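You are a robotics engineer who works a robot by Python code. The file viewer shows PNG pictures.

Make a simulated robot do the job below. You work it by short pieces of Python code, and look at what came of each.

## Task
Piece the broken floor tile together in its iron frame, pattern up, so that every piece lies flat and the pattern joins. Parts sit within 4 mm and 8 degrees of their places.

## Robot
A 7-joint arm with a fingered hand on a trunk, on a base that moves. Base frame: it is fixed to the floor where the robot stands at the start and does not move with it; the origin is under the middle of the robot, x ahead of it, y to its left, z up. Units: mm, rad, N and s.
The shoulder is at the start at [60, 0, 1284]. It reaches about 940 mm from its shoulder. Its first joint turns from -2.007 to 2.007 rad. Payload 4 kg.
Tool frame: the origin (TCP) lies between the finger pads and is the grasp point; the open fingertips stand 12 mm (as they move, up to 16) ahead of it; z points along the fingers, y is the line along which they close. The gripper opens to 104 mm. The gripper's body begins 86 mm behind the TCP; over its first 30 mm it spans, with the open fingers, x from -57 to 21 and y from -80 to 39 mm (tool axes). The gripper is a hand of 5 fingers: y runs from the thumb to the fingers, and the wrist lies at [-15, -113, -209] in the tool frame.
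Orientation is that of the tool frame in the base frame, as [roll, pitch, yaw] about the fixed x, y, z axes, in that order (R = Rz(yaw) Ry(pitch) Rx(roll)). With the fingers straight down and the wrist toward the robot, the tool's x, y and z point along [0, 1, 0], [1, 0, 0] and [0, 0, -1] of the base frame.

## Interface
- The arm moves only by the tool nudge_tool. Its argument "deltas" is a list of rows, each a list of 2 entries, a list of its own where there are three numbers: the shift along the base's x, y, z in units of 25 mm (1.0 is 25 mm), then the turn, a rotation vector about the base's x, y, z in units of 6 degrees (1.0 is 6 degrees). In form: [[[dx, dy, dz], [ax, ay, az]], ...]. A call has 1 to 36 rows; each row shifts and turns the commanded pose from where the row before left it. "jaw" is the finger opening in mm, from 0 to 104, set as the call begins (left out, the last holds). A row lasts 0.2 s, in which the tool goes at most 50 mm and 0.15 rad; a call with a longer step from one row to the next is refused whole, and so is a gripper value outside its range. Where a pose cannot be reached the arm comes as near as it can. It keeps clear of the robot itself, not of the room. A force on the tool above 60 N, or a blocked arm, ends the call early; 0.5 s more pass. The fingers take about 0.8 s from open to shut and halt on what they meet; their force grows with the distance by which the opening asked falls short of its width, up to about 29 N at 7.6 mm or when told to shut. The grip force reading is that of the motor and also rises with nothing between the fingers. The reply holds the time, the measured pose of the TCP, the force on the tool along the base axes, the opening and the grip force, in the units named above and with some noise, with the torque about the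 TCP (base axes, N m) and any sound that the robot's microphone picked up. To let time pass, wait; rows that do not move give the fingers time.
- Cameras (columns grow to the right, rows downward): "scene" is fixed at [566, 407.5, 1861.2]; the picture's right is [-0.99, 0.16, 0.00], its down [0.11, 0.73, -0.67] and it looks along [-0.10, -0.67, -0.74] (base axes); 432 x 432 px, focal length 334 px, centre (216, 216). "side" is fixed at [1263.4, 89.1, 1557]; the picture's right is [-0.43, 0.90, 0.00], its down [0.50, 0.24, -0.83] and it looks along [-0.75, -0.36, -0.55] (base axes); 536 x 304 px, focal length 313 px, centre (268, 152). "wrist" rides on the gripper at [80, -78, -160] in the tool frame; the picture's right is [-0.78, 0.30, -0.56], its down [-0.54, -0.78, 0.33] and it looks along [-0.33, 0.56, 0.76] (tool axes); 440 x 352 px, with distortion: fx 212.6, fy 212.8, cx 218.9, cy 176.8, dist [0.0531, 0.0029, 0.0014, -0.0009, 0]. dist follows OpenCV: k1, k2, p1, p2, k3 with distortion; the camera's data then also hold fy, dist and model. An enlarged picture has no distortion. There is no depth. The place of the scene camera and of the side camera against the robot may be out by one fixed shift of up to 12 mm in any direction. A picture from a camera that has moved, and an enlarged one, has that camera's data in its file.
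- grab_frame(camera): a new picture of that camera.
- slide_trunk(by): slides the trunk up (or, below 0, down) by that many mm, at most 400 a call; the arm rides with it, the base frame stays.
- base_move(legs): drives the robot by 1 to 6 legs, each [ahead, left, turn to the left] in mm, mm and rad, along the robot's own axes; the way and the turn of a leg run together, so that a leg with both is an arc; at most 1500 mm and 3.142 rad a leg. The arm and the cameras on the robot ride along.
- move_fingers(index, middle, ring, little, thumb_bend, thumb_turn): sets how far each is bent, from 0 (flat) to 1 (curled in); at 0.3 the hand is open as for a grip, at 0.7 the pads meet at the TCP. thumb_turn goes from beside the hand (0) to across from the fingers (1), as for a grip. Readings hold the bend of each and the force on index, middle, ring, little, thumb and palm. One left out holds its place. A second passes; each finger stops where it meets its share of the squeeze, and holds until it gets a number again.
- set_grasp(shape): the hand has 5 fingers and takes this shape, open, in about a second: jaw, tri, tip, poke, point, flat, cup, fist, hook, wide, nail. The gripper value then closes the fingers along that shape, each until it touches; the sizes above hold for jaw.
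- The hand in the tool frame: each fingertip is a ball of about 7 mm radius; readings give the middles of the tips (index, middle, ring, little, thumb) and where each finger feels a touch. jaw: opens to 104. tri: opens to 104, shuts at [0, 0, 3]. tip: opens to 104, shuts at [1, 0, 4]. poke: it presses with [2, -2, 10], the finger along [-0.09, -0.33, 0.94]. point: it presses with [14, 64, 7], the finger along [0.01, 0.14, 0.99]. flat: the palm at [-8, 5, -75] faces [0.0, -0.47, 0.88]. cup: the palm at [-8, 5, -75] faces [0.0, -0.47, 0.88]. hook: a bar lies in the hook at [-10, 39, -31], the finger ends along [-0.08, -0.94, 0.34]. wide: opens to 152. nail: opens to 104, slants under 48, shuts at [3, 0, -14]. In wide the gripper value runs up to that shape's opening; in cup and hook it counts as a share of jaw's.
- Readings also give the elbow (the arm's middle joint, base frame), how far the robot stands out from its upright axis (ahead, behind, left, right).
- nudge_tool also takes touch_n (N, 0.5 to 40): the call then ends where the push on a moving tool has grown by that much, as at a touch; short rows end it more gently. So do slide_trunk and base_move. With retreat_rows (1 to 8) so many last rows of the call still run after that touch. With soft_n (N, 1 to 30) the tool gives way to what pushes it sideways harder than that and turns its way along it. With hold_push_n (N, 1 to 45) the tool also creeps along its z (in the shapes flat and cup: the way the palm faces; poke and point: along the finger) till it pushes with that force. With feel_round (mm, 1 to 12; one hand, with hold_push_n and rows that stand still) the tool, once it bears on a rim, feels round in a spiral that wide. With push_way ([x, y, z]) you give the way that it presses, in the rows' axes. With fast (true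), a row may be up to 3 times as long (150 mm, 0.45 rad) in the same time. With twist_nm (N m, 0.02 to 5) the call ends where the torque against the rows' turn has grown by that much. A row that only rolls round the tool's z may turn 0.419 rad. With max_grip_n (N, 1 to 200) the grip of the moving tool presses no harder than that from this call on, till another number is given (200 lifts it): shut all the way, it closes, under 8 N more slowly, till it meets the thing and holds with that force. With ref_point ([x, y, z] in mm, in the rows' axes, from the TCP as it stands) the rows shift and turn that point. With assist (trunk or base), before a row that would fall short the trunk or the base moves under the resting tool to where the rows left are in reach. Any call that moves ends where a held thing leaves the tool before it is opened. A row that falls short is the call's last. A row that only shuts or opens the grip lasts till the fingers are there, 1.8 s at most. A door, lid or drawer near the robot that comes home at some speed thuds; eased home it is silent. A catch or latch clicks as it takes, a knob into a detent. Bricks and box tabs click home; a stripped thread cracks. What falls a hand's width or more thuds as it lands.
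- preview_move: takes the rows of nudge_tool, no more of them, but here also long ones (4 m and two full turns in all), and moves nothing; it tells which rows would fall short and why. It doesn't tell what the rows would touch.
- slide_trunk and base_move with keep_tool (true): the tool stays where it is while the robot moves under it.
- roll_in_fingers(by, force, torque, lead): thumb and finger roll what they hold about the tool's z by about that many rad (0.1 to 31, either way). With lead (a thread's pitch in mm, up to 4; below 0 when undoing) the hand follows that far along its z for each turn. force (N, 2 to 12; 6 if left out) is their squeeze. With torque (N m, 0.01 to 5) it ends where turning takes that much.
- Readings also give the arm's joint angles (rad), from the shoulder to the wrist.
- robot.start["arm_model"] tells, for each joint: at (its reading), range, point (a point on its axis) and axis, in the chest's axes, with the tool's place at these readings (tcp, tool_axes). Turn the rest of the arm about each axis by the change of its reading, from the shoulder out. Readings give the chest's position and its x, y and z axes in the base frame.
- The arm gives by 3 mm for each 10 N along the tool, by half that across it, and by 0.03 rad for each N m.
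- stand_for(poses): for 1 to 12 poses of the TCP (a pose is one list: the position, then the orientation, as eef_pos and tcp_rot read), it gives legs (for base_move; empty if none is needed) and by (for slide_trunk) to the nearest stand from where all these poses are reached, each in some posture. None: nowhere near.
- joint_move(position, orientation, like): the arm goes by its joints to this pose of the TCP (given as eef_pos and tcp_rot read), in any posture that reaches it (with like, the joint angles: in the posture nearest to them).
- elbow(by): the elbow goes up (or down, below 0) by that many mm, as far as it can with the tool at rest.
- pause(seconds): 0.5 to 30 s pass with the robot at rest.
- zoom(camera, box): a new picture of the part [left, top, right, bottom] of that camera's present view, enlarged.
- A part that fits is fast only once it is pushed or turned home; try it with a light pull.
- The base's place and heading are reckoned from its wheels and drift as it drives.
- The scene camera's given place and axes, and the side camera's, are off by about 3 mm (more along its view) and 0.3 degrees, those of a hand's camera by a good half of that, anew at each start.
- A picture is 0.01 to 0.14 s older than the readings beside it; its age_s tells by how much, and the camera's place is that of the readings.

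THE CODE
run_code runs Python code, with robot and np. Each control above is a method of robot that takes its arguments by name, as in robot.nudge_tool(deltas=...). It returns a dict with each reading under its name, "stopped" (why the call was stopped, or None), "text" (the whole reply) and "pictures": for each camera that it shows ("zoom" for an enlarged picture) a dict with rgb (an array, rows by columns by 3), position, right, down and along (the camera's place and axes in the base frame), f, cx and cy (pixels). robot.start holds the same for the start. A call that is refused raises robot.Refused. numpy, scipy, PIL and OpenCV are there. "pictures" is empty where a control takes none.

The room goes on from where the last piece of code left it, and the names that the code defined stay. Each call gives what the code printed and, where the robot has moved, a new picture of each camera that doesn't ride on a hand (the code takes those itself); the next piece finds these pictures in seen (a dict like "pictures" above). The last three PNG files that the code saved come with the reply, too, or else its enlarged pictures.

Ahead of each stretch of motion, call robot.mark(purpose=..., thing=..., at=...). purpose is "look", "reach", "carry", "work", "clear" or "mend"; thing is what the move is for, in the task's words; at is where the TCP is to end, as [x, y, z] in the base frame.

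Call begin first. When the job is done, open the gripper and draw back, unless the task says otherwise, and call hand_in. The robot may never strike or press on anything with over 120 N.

Request:
begin()

```text
The code runs in /workdir/runs/start0.
time: 0.0
eef_pos: [198.0, -517.3, 1108.9]
tcp_rot: [3.141, -0.002, 1.57]
contact_force: [1.0, 0.6, -0.7]
torque: [0.0, -0.02, 0.02]
finger_gap: 103.5
grasp_force: 0.0
shape: jaw
bend: [0.3, 0.3, 0.3, 0.3, 0.3, 0.97]
finger forces: [0.1, 0.1, 0.1, 0.0, 0.1, 0.1]
fingertips: [[6.3, 58.0, 2.5], [-10.2, 58.7, 3.8], [-28.1, 58.9, -0.1], [-43.3, 57.1, -19.4], [-1.1, -59.3, 1.9]]
joint angles: [1.641, 0.806, 0.178, 1.412, 0.63, 0.993, -1.887]
elbow: [43.2, -253.9, 1526.1]
trunk travel left (down, up): [-864.0, 126.0]
robot x, y, heading: [-0.9, 3.7, -0.002]
stands out: [276.0, 276.0, 276.0, 586.0]
chest position: [-0.1, -1.7, 1284.1]
chest axes: [[1.0, 0.0, -0.0001], [0.0, 1.0, 0.0013], [0.0001, -0.0013, 1.0]]
at 0 s; pictures: scene, side
```

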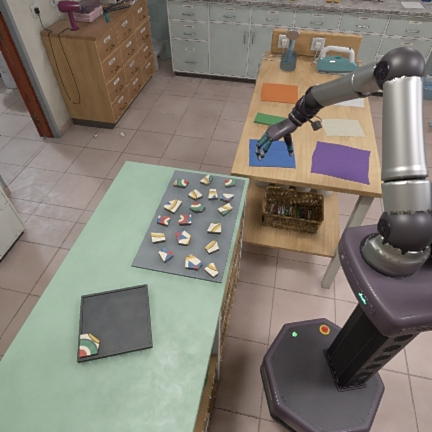

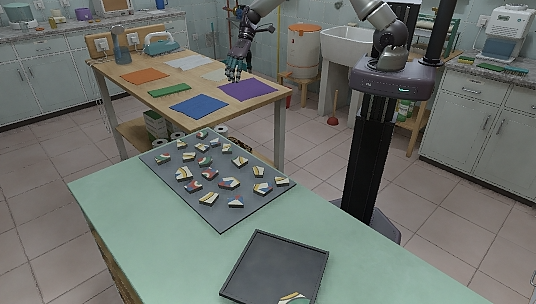

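```python
from PIL import Image
import cv2, os
print(robot.start.keys())
for k,v in robot.start['pictures'].items():
    print(k,{a:(b if a!='rgb' else b.shape) for a,b in v.items()})
print(robot.start['arm_model'])
z1=robot.zoom(camera='scene',box=[125,160,255,290])
z2=robot.zoom(camera='scene',box=[65,275,165,375])
z3=robot.zoom(camera='side',box=[130,120,305,240])
for z in (z1,z2,z3):
    print({a:(b if a!='rgb' else b.shape) for a,b in z['pictures']['zoom'].items()})
```

```text
dict_keys(['stopped', 'text', 'time', 'eef_pos', 'tcp_rot', 'contact_force', 'torque', 'finger_gap', 'grasp_force', 'shape', 'bend', 'finger forces', 'fingertips', 'joint angles', 'elbow', 'trunk travel left (down, up)', 'robot x, y, heading', 'stands out', 'chest position', 'chest axes', 'pictures', 'arm_model'])
scene {'position': array([ 566. ,  407.5, 1861.2]), 'right': array([-0.9879,  0.1553,  0.    ]), 'down': array([ 0.1147,  0.7297, -0.6741]), 'along': array([-0.1047, -0.6659, -0.7387]), 'f': 333.7, 'cx': 216.0, 'cy': 216.0, 'age_s': 0.091, 'rgb': (432, 432, 3)}
wrist {'position': array([ 120.8, -435.9, 1271.3]), 'right': array([ 0.2967, -0.7759,  0.5568]), 'down': array([-0.7778, -0.5347, -0.3306]), 'along': array([ 0.5542, -0.335 , -0.762 ]), 'f': 212.6, 'cx': 218.9, 'cy': 176.8, 'fy': 212.8, 'dist': array([ 0.0531,  0.0029,  0.0014, -0.0009,  0.    ]), 'model': 'radial', 'age_s': 0.099, 'rgb': (352, 440, 3)}
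side {'position': array([1263.4,   89.1, 1557. ]), 'right': array([-0.4303,  0.9027,  0.    ]), 'down': array([ 0.4999,  0.2383, -0.8327]), 'along': array([-0.7516, -0.3583, -0.5538]), 'f': 313.1, 'cx': 268.0, 'cy': 152.0, 'age_s': 0.111, 'rgb': (304, 536, 3)}
{'at': [1.63974, 0.80687, 0.17872, 1.41145, 0.62954, 0.99362, -1.886], 'range': [[-1.95477, 1.95477], [-0.31416, 2.70526], [-2.56563, 2.56563], [0.03491, 2.6529], [-2.86234, 2.86234], [-2.00713, 2.00713], [-3.00197, 3.00197]], 'point': [[59.9, 1.5, -99.9], [59.9, 1.7, 0.1], [54.7, -73.9, 72.8], [42.5, -250.2, 242.6], [56.0, -339.5, 176.4], [84.8, -529.3, 35.8], [126.9, -529.4, -20.1]], 'axis': [[0.0001, -0.0013, -1.0], [0.9976, -0.0689, 0.0002], [-0.0498, -0.7195, 0.6927], [0.9902, 0.055, 0.1284], [0.1209, -0.7977, -0.5908], [0.7592, -0.3091, 0.5727], [0.6019, -0.0013, -0.7986]], 'slides': [False, False, False, False, False, False, False], 'tcp': [198.3, -514.7, -173.5], 'tool_axes': [[0.0001, 1.0, -0.0016], [1.0, -0.0001, 0.0001], [0.0001, -0.0016, -1.0]]}
{'position': array([ 566. ,  407.5, 1861.2]), 'right': array([-0.9879,  0.1553,  0.    ]), 'down': array([ 0.1147,  0.7297, -0.6741]), 'along': array([-0.1047, -0.6659, -0.7387]), 'f': 1108.8, 'cx': 302.4, 'cy': 186.1, 'age_s': 0.091, 'rgb': (432, 432, 3)}
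{'position': array([ 566. ,  407.5, 1861.2]), 'right': array([-0.9879,  0.1553,  0.    ]), 'down': array([ 0.1147,  0.7297, -0.6741]), 'along': array([-0.1047, -0.6659, -0.7387]), 'f': 1441.5, 'cx': 652.3, 'cy': -254.9, 'age_s': 0.091, 'rgb': (432, 432, 3)}
{'position': array([1263.4,   89.1, 1557. ]), 'right': array([-0.4303,  0.9027,  0.    ]), 'down': array([ 0.4999,  0.2383, -0.8327]), 'along': array([-0.7516, -0.3583, -0.5538]), 'f': 793.1, 'cx': 395.9, 'cy': 81.1, 'age_s': 0.111, 'rgb': (304, 536, 3)}
at 0 s; pictures: 002_zoom.png, 003_zoom.png, 004_zoom.png
```

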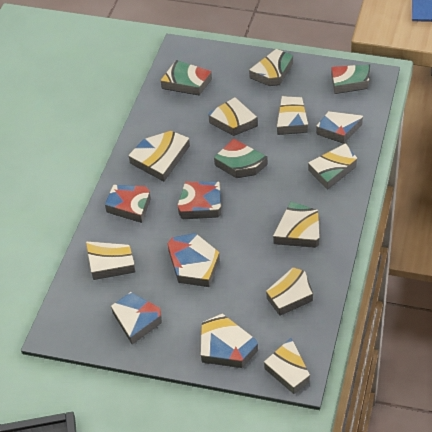

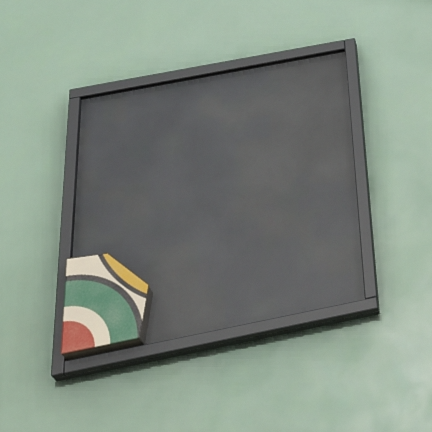

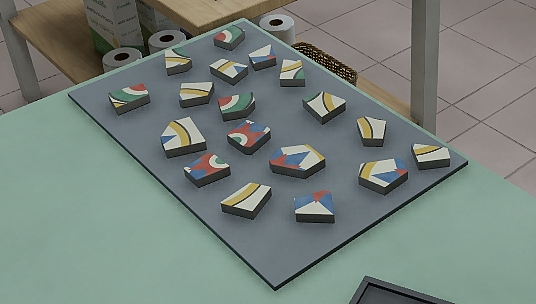

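```python
import pickle
def zoom(cam,box,n=1):
    ps=[robot.zoom(camera=cam,box=list(box))['pictures']['zoom'] for i in range(n)]
    p=dict(ps[0]); p['rgb']=np.mean([q['rgb'].astype(np.float32) for q in ps],axis=0)
    return p
def mosaic(cam,x0,y0,nx,ny,n=1):
    W,H=(432,432) if cam=='scene' else (536,304)
    bw,bh=(72,72) if cam=='scene' else (536/6,304/6)
    out=[]
    for j in range(ny):
        for i in range(nx):
            bx=x0+i*(bw-6); by=y0+j*(bh-6)
            out.append(zoom(cam,[bx,by,bx+bw,by+bh],n))
    return out
t=zoom('scene',[125,160,197,232]); print({a:(b if a!='rgb' else b.shape) for a,b in t.items()})
t2=zoom('scene',[125,160,197,232]); print(np.abs(t['rgb']-t2['rgb']).mean())
t3=zoom('side',[130,120,130+89,120+51]); print({a:(b if a!='rgb' else b.shape) for a,b in t3.items()})
print(os.getcwd(), os.listdir('.'))
```

```text
{'position': array([ 566. ,  407.5, 1861.2]), 'right': array([-0.9879,  0.1553,  0.    ]), 'down': array([ 0.1147,  0.7297, -0.6741]), 'along': array([-0.1047, -0.6659, -0.7387]), 'f': 2002.1, 'cx': 546.0, 'cy': 336.0, 'age_s': 0.091, 'rgb': (432, 432, 3)}
0.93388486
{'position': array([1263.4,   89.1, 1557. ]), 'right': array([-0.4303,  0.9027,  0.    ]), 'down': array([ 0.4999,  0.2383, -0.8327]), 'along': array([-0.7516, -0.3583, -0.5538]), 'f': 1866.2, 'cx': 825.3, 'cy': 190.7, 'age_s': 0.111, 'rgb': (304, 536, 3)}
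/workdir/runs/start0 ['now.json', '.link', '.new', '.mark', '.shown', 'printed.txt', 'pics']
at 0 s; pictures: 005_zoom.png, 006_zoom.png, 007_zoom.png
```

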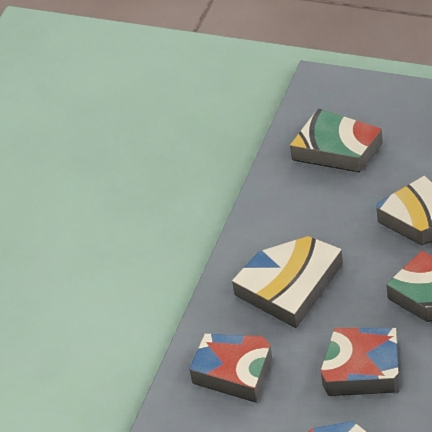

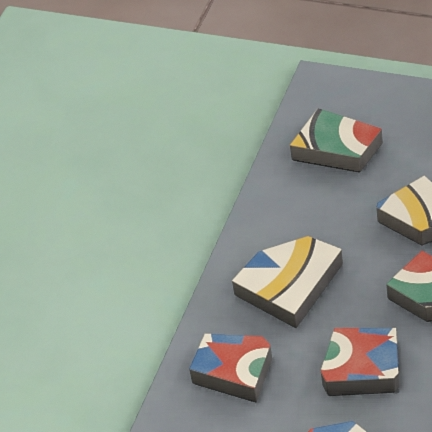

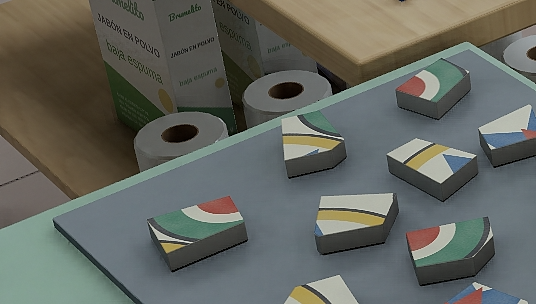

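```python
BASE={'scene':robot.start['pictures']['scene'],'side':robot.start['pictures']['side']}
def big(cam,x0,y0,x1,y1,n=2):
    # stitched 6x picture; returns camera dict
    b=BASE[cam]; H,W=b['rgb'].shape[:2]
    bw,bh=(72,72) if cam=='scene' else (90,51)
    F=b['f']*6
    ow,oh=int((x1-x0)*6),int((y1-y0)*6)
    cx=(b['cx']-x0)*6; cy=(b['cy']-y0)*6
    acc=np.zeros((oh,ow,3),np.float32); wt=np.zeros((oh,ow),np.float32)
    ys=list(range(y0,y1-bh,bh-4))+[y1-bh]; xs=list(range(x0,x1-bw,bw-4))+[x1-bw]
    for by in ys:
        for bx in xs:
            p=zoom(cam,[bx,by,bx+bw,by+bh],n)
            s=F/p['f']
            # pixel-centre convention: u_centre=u_idx+0.5
            M=np.array([[s,0,cx-s*p['cx']+0.5*s-0.5],[0,s,cy-s*p['cy']+0.5*s-0.5]])
            m=np.zeros(p['rgb'].shape[:2],np.float32); m[3:-3,3:-3]=1; m+=1e-3
            mw=cv2.warpAffine(m,M,(ow,oh))
            acc+=cv2.warpAffine(p['rgb'],M,(ow,oh),flags=cv2.INTER_CUBIC,borderMode=cv2.BORDER_REPLICATE)*mw[...,None]; wt+=mw
    o=dict(position=p['position'],right=p['right'],down=p['down'],along=p['along'],f=F,cx=cx,cy=cy,rgb=acc/np.maximum(wt,1e-6)[...,None])
    return o
def save(a,name,s=1):
    a=np.clip(a,0,255).astype(np.uint8)
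    if s!=1: a=cv2.resize(a,None,fx=s,fy=s,interpolation=cv2.INTER_CUBIC)
    Image.fromarray(a).save(name)
def proj(c,P):
    P=np.asarray(P,float); d=P-c['position']
    x=d@c['right']; y=d@c['down']; z=d@c['along']
    x=x/z;y=y/z
    if 'dist' in c and c['dist'] is not None:
        k1,k2,p1,p2,k3=c['dist']; r2=x*x+y*y; g=1+k1*r2+k2*r2*r2+k3*r2**3
        x,y=x*g+2*p1*x*y+p2*(r2+2*x*x), y*g+p1*(r2+2*y*y)+2*p2*x*y
    return np.stack([c['f']*x+c['cx']-0.5,c.get('fy',c['f'])*y+c['cy']-0.5],-1)
def ray(c,uv):
    uv=np.asarray(uv,float)
    x=(uv[...,0]+0.5-c['cx'])/c['f']; y=(uv[...,1]+0.5-c['cy'])/c.get('fy',c['f'])
    d=x[...,None]*c['right']+y[...,None]*c['down']+c['along']
    return d/np.linalg.norm(d,axis=-1,keepdims=True)
def onz(c,uv,z):
    d=ray(c,uv); t=(z-c['position'][2])/d[...,2]
    return c['position']+d*t[...,None]
def tri(cs,uvs):
    A=np.zeros((3,3));b=np.zeros(3)
    for c,uv in zip(cs,uvs):
        d=ray(c,np.array(uv,float)); M=np.eye(3)-np.outer(d,d); A+=M;b+=M@c['position']
    P=np.linalg.solve(A,b)
    return P,[np.linalg.norm(np.cross(P-c['position'],ray(c,np.array(uv,float)))) for c,uv in zip(cs,uvs)]
SC0=big('scene',60,155,260,375,3)
SD0=big('side',125,115,345,304,3)
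pickle.dump((SC0,SD0),open('start_big.pkl','wb'))
save(SC0['rgb'],'sc0.png'); save(SD0['rgb'],'sd0.png')
```

```text
at 0 s; pictures: sc0.png, sd0.png
```

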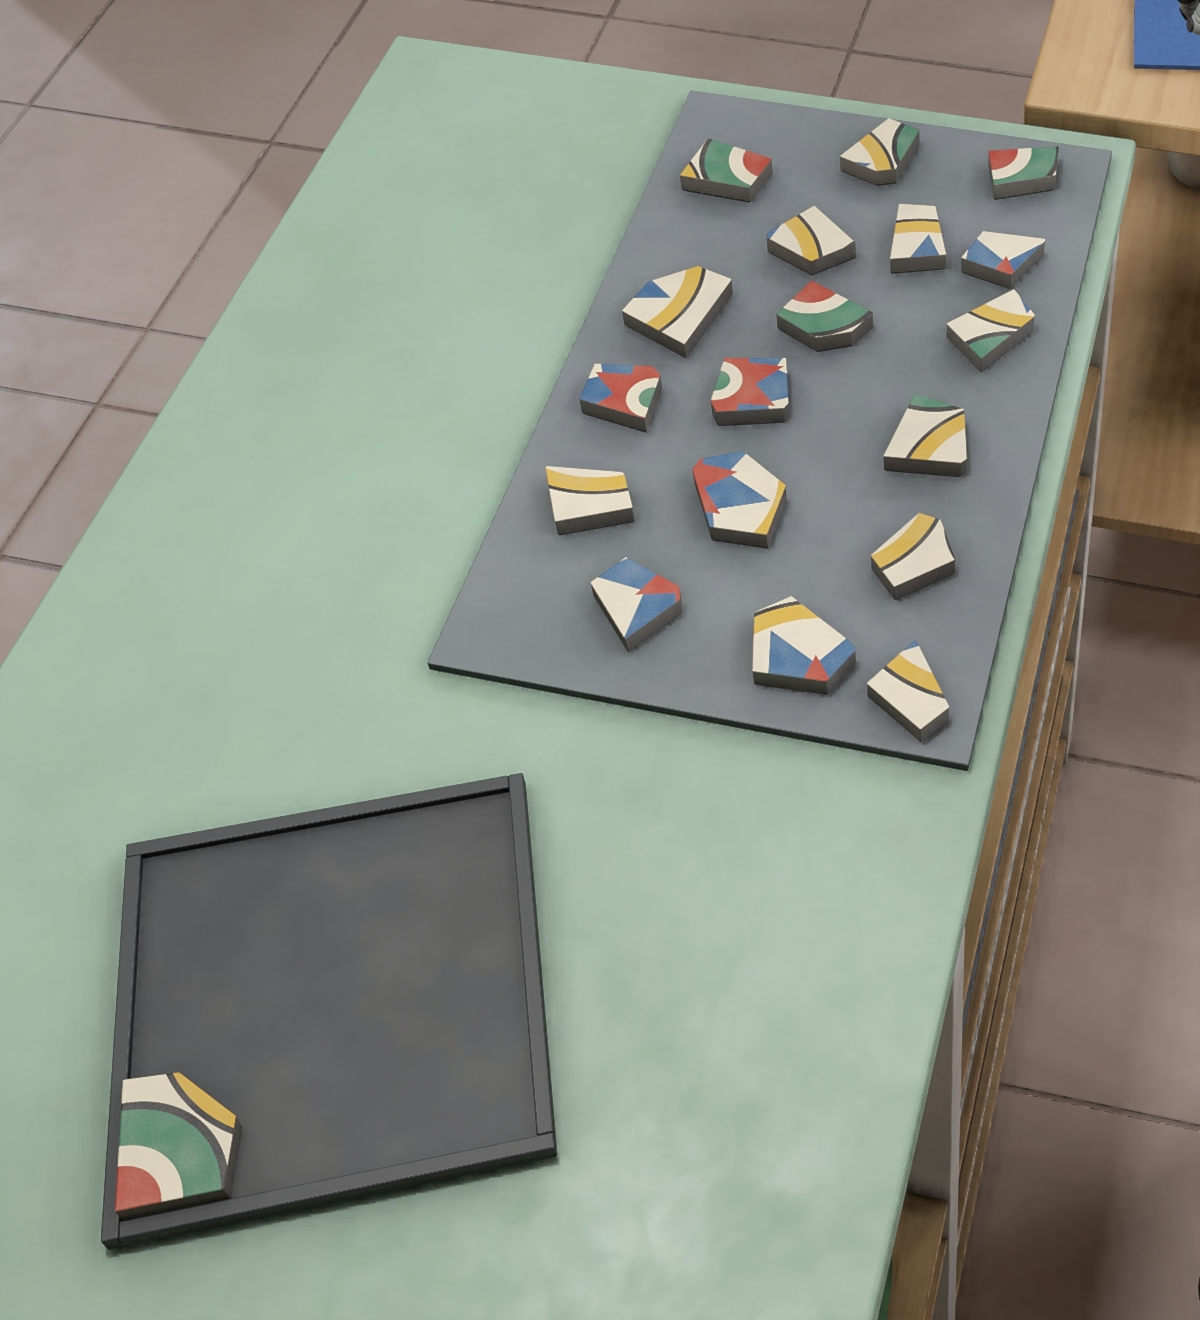

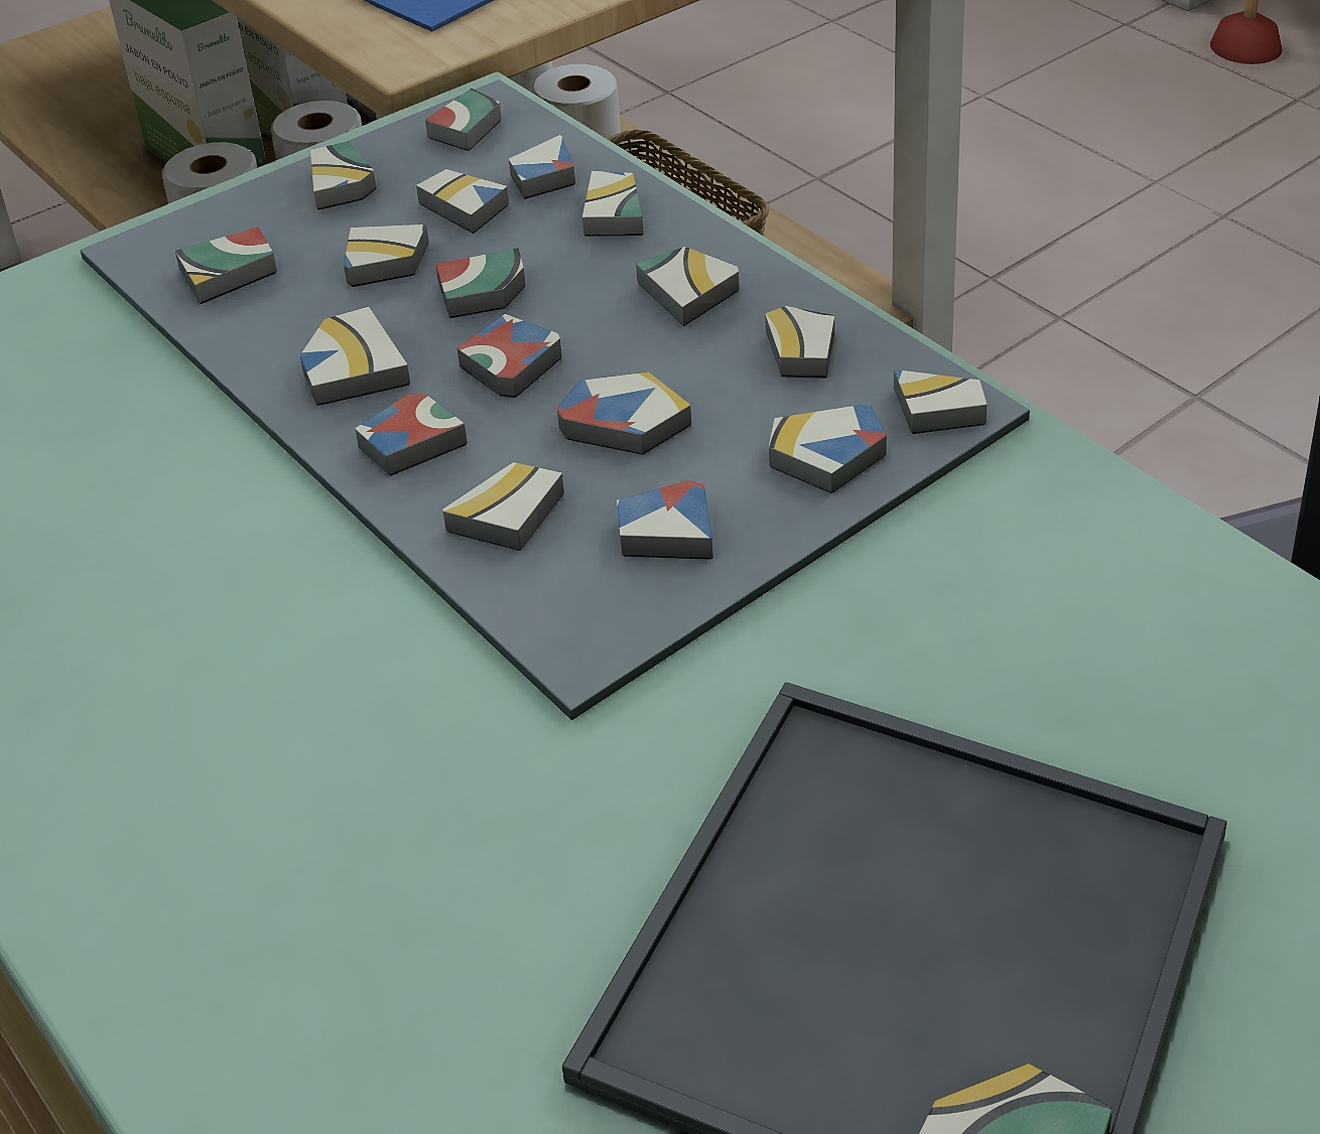

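```python
pairs={'mat near-left':((428,663),(572,711)),'mat near-right':((968,765),(1029,410)),'mat far-left':((690,91),(81,252)),
'frame A':((523,773),(786,683)),'frame B':((127,844),(563,1065)),'frame C':((554,1133),(1226,821)),
'fixed':((178,1073),(933,1107)),'fixed2':((236,1117),(1029,1064)),
'p':((546,466),(444,511)),'p2':((556,520),(519,531)),'p3':((633,508),(563,475)),'p4':((627,637),(711,538)),'p5':((591,581),(620,534))}
pairs['frame A']=((523,773),(786,683))
for k,(a,b) in pairs.items():
    P,e=tri([SC0,SD0],[a,b]); print(k,P.round(1),np.round(e,1))
```

```text
mat near-left [ 760.3 -303.7  860.1] [0.9 0.9]
mat near-right [ 453.8 -186.2  860.3] [0.2 0.2]
mat far-left [ 567.  -807.4  859.4] [1.2 1.2]
frame A [ 704.9 -216.1  865.8] [0.6 0.6]
frame B [ 921.3 -203.8  867.3] [0.8 0.8]
frame C [693.7  -2.5 869.1] [3.5 3.5]
fixed [878.7 -62.9 875. ] [0.8 0.8]
fixed2 [847.5 -35.2 876.7] [0.3 0.3]
p [ 684.8 -430.9  877.2] [1.2 1.2]
p2 [ 679.9 -386.8  876.4] [1.2 1.2]
p3 [ 632.1 -390.2  875.6] [0.7 0.7]
p4 [ 640.9 -293.   875.8] [0.7 0.7]
p5 [ 660.2 -336.5  877.3] [0.6 0.6]
at 0 s; pictures: none, as the robot has not moved
```

```python
def ortho(c,x0,x1,y0,y1,z,s=2):
    # image: columns = +x, rows = -y (view from above, right-handed)
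    xs=x0+(np.arange(int((x1-x0)*s))+0.5)/s; ys=y1-(np.arange(int((y1-y0)*s))+0.5)/s
    X,Y=np.meshgrid(xs,ys); P=np.stack([X,Y,np.full_like(X,z)],-1)
    uv=proj(c,P).astype(np.float32)
    return cv2.remap(c['rgb'].astype(np.float32),uv[...,0],uv[...,1],cv2.INTER_CUBIC)
o1=ortho(SC0,260,780,-820,-180,876,2); o2=ortho(SD0,260,780,-820,-180,876,2)
save(o1,'o1.png'); save(o2,'o2.png')
save(ortho(SC0,660,960,-250,50,876,3),'o3.png')
```

```text
at 0 s; pictures: o1.png, o2.png, o3.png
```

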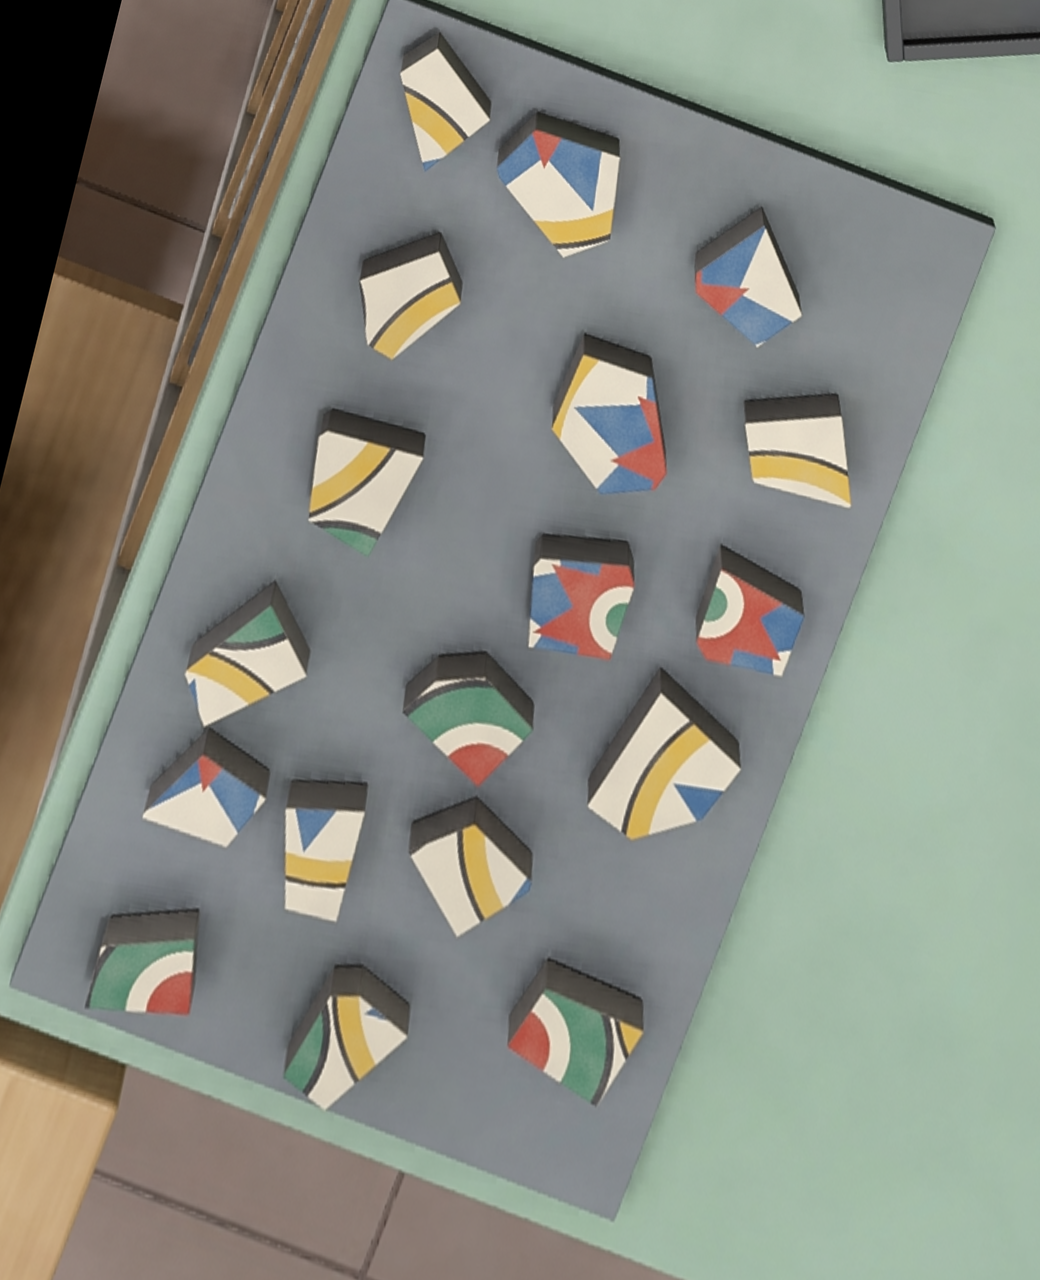

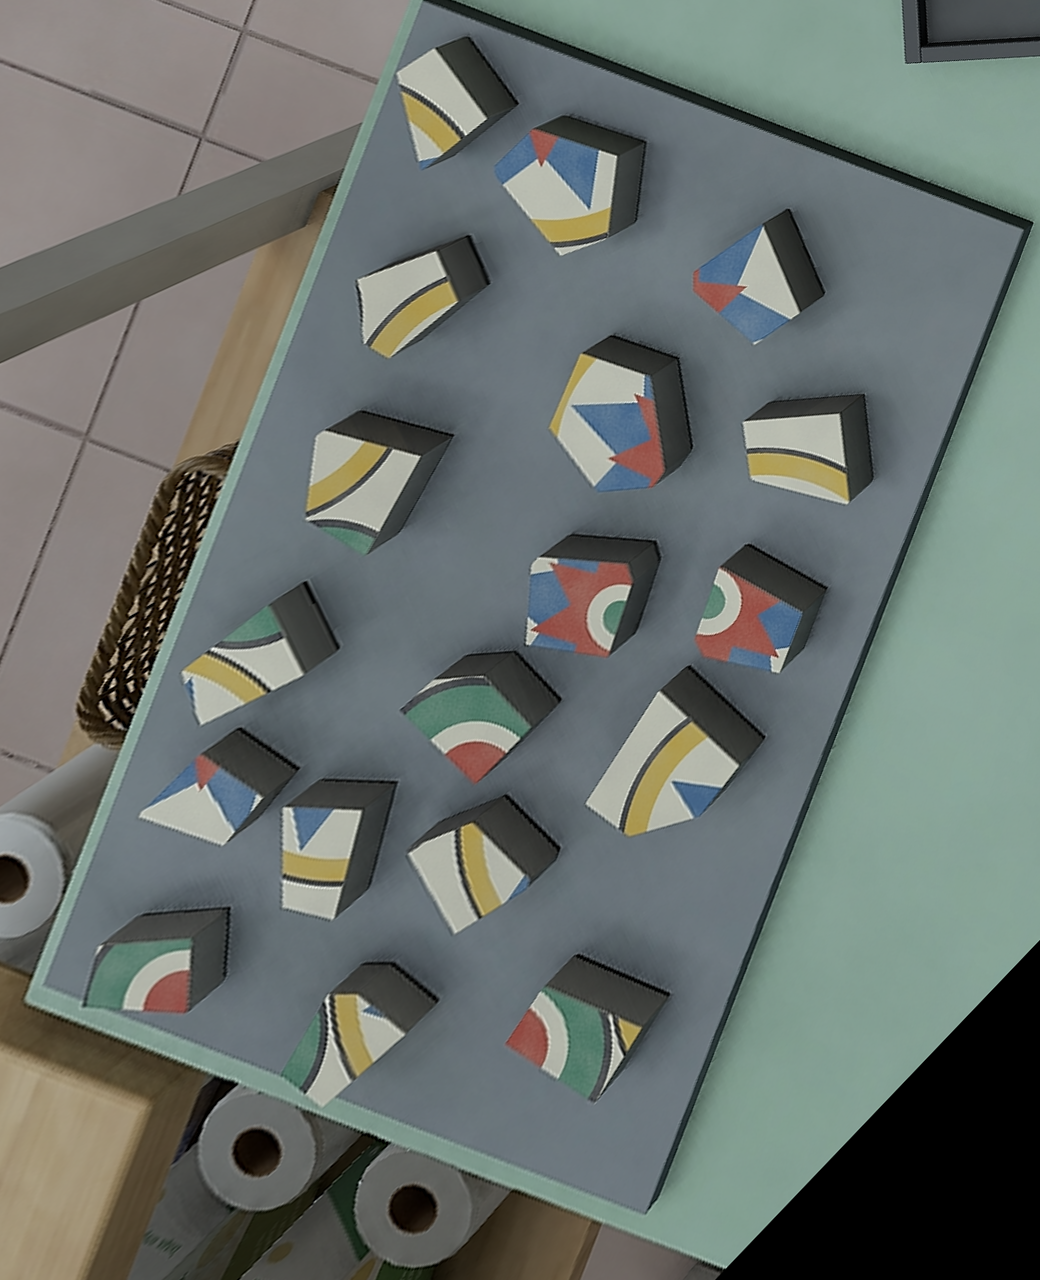

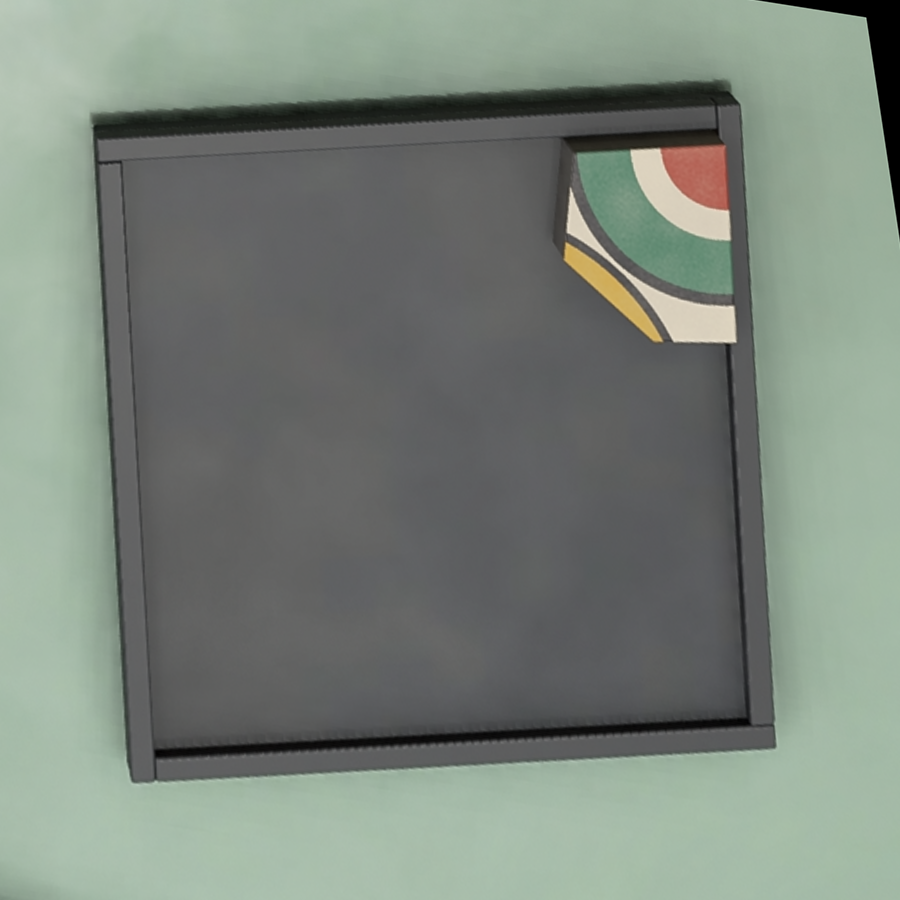

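```python
# rough vertices read from o1 (2 px/mm; origin x=260,y=-180)
V={
0:[(401,76),(440,51),(491,120),(425,169)],
1:[(498,178),(535,131),(620,156),(609,241),(563,258)],
2:[(696,272),(764,226),(801,316),(758,347),(697,292)],
3:[(361,281),(441,251),(461,301),(391,360),(368,344)],
4:[(586,356),(652,377),(667,474),(655,489),(600,494),(553,431)],
5:[(746,421),(841,414),(851,507),(752,480)],
6:[(318,437),(327,431),(421,457),(371,555),(309,521)],
7:[(533,566),(541,558),(628,564),(634,584),(611,659),(529,646)],
8:[(719,569),(803,614),(781,677),(704,662),(697,640)],
9:[(186,671),(273,606),(307,676),(205,726)],
10:[(404,712),(437,681),(484,678),(533,729),(477,786)],
11:[(661,692),(741,768),(699,821),(633,840),(589,807)],
12:[(143,818),(203,755),(266,797),(227,847)],
13:[(286,808),(364,810),(336,922),(285,909)],
14:[(411,852),(474,825),(532,877),(530,891),(457,937)],
15:[(102,947),(194,939),(190,1015),(86,1009)],
16:[(331,995),(357,995),(408,1035),(325,1110),(284,1078)],
17:[(546,990),(643,1029),(597,1105),(508,1045)],
}
V={k:np.array([[260+u/2,-180-v/2] for u,v in p]) for k,p in V.items()}
V[18]=np.array([[660+u/3,50-v/3] for u,v in [(574,153),(725,145),(736,343),(654,341),(564,260)]])
def area(p): return 0.5*np.sum(p[:,0]*np.roll(p[:,1],-1)-p[:,1]*np.roll(p[:,0],-1))
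for k in V:
    if area(V[k])<0: V[k]=V[k][::-1].copy()
print({k:round(area(p)) for k,p in V.items()}, sum(area(p) for p in V.values()))
def sheet(ids,cam,Vs,name,s=6,h=42,z=876,cols=3):
    tiles=[]
    for k in ids:
        c=Vs[k].mean(0); x0,x1,y0,y1=c[0]-h,c[0]+h,c[1]-h,c[1]+h
        o=np.clip(ortho(cam,x0,x0+2*h+1e-6,y1-2*h-1e-6,y1,z,s),0,255).astype(np.uint8).copy()
        pts=np.stack([(Vs[k][:,0]-x0)*s-.5,(y1-Vs[k][:,1])*s-.5],1)
        cv2.polylines(o,[np.round(pts*16).astype(np.int32)],True,(255,0,255),1,cv2.LINE_AA,4)
        for i,q in enumerate(pts): cv2.putText(o,str(i),(int(q[0])+4,int(q[1])),0,0.6,(0,255,255),1)
        cv2.putText(o,str(k),(5,25),0,0.9,(255,255,0),2); tiles.append(o)
    while len(tiles)%cols: tiles.append(np.zeros_like(tiles[0]))
    save(np.vstack([np.hstack(tiles[i:i+cols]) for i in range(0,len(tiles),cols)]),name)
sheet(range(0,9),SC0,V,'s1.png',5); sheet(range(9,19),SC0,V,'s2.png',5)
```

```text
{0: 1410, 1: 2479, 2: 1767, 3: 1655, 4: 2748, 5: 1823, 6: 2176, 7: 2157, 8: 1831, 9: 1858, 10: 1926, 11: 3013, 12: 1478, 13: 1744, 14: 1863, 15: 1688, 16: 1880, 17: 2043, 18: 3093} 38631.569444444445
at 0 s; pictures: s1.png, s2.png
```

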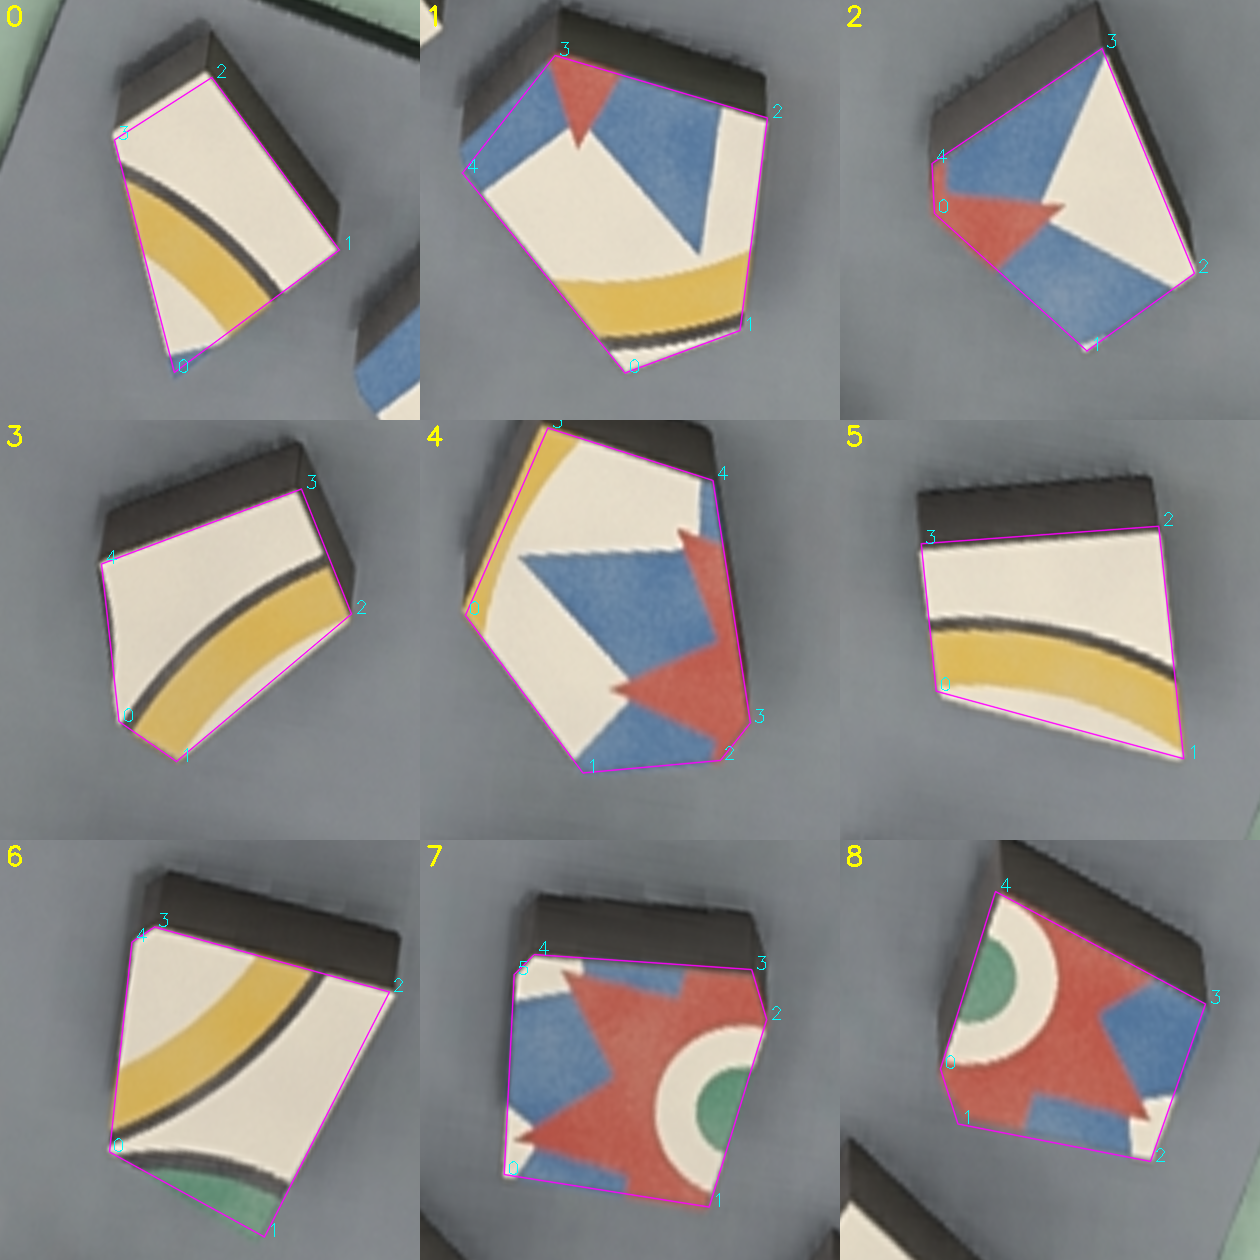

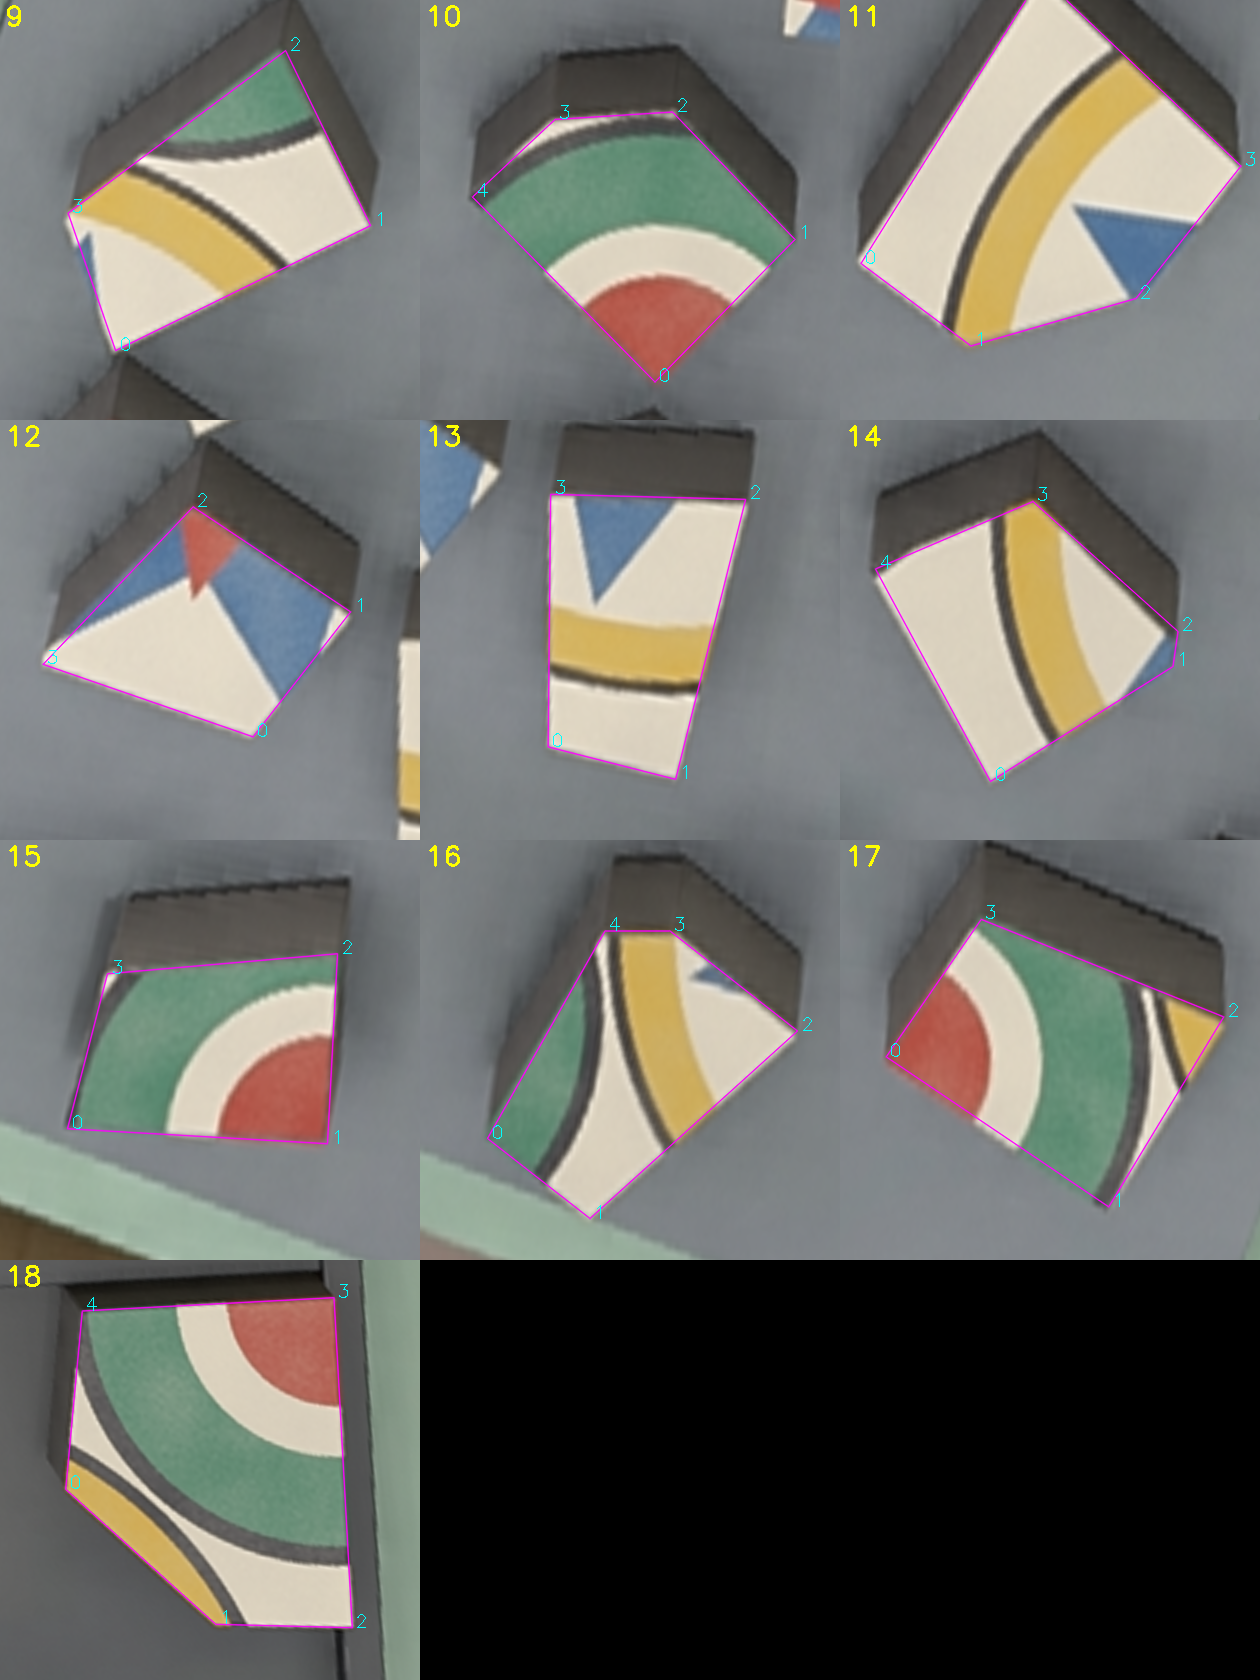

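```python
from scipy.ndimage import map_coordinates, gaussian_filter1d
from scipy.optimize import least_squares, minimize
def samp(c,P):
    uv=proj(c,P)
    return np.stack([map_coordinates(c['rgb'][...,i],[uv[...,1],uv[...,0]],order=1,mode='nearest') for i in range(3)],-1)
def fit_edge(c,a,b,z,w=1.6,trim=1.5):
    L=np.linalg.norm(b-a); t=(b-a)/L; n=np.array([t[1],-t[0]])
    tr=min(trim,L*0.25)
    ss=np.arange(tr,L-tr,0.4); ds=np.arange(-w-0.6,w+0.61,0.05)
    P=a+ss[:,None,None]*t+ds[None,:,None]*n; P=np.concatenate([P,np.full(P.shape[:2]+(1,),z)],-1)
    I=samp(c,P); I=gaussian_filter1d(I,5,axis=1); I=gaussian_filter1d(I,1.5,axis=0)
    G=np.linalg.norm(np.gradient(I,axis=1),axis=-1); G=np.sqrt(G)
    best=None
    u=(ss-ss.mean())/max(L/2,1)
    for d1 in (np.arange(-w,w,0.05) if L>9 else [0]):
        for d0 in np.arange(-w,w,0.05):
            d=d0+d1*u; idx=np.clip(np.round((d-ds[0])/0.05).astype(int),0,len(ds)-1)
            sc=G[np.arange(len(ss)),idx].mean()
            if best is None or sc>best[0]: best=(sc,d0,d1)
    _,d0,d1=best
    return a+n*(d0-d1), b+n*(d0+d1)
def isect(l1,l2):
    a,b=l1;c,d=l2; t=np.linalg.solve(np.array([b-a,c-d]).T,c-a); return a+t[0]*(b-a)
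def refine(c,p,z,w=1.6):
    ls=[fit_edge(c,p[i],p[(i+1)%len(p)],z,w) for i in range(len(p))]
    return np.array([isect(ls[i-1],ls[i]) for i in range(len(p))])
V1={k:refine(SC0,p,876) for k,p in V.items()}
V1={k:refine(SC0,p,876,0.8) for k,p in V1.items()}
print({k:round(area(p)) for k,p in V1.items()}, sum(area(p) for p in V1.values()))
sheet(range(0,9),SC0,V1,'s1.png',5); sheet(range(9,19),SC0,V1,'s2.png',5)
a=ortho(SC0,680,940,-240,20,867,3); b=ortho(SD0,680,940,-240,20,867,3)
save(np.hstack([a,b])*1.8,'fr.png')
```

```text
{0: 1472, 1: 2527, 2: 1802, 3: 1660, 4: 2790, 5: 1819, 6: 2232, 7: 2136, 8: 1804, 9: 1855, 10: 2004, 11: 3036, 12: 1526, 13: 1748, 14: 1866, 15: 1715, 16: 1913, 17: 2127, 18: 3113} 39147.63860751183
at 0 s; pictures: s1.png, s2.png, fr.png
```

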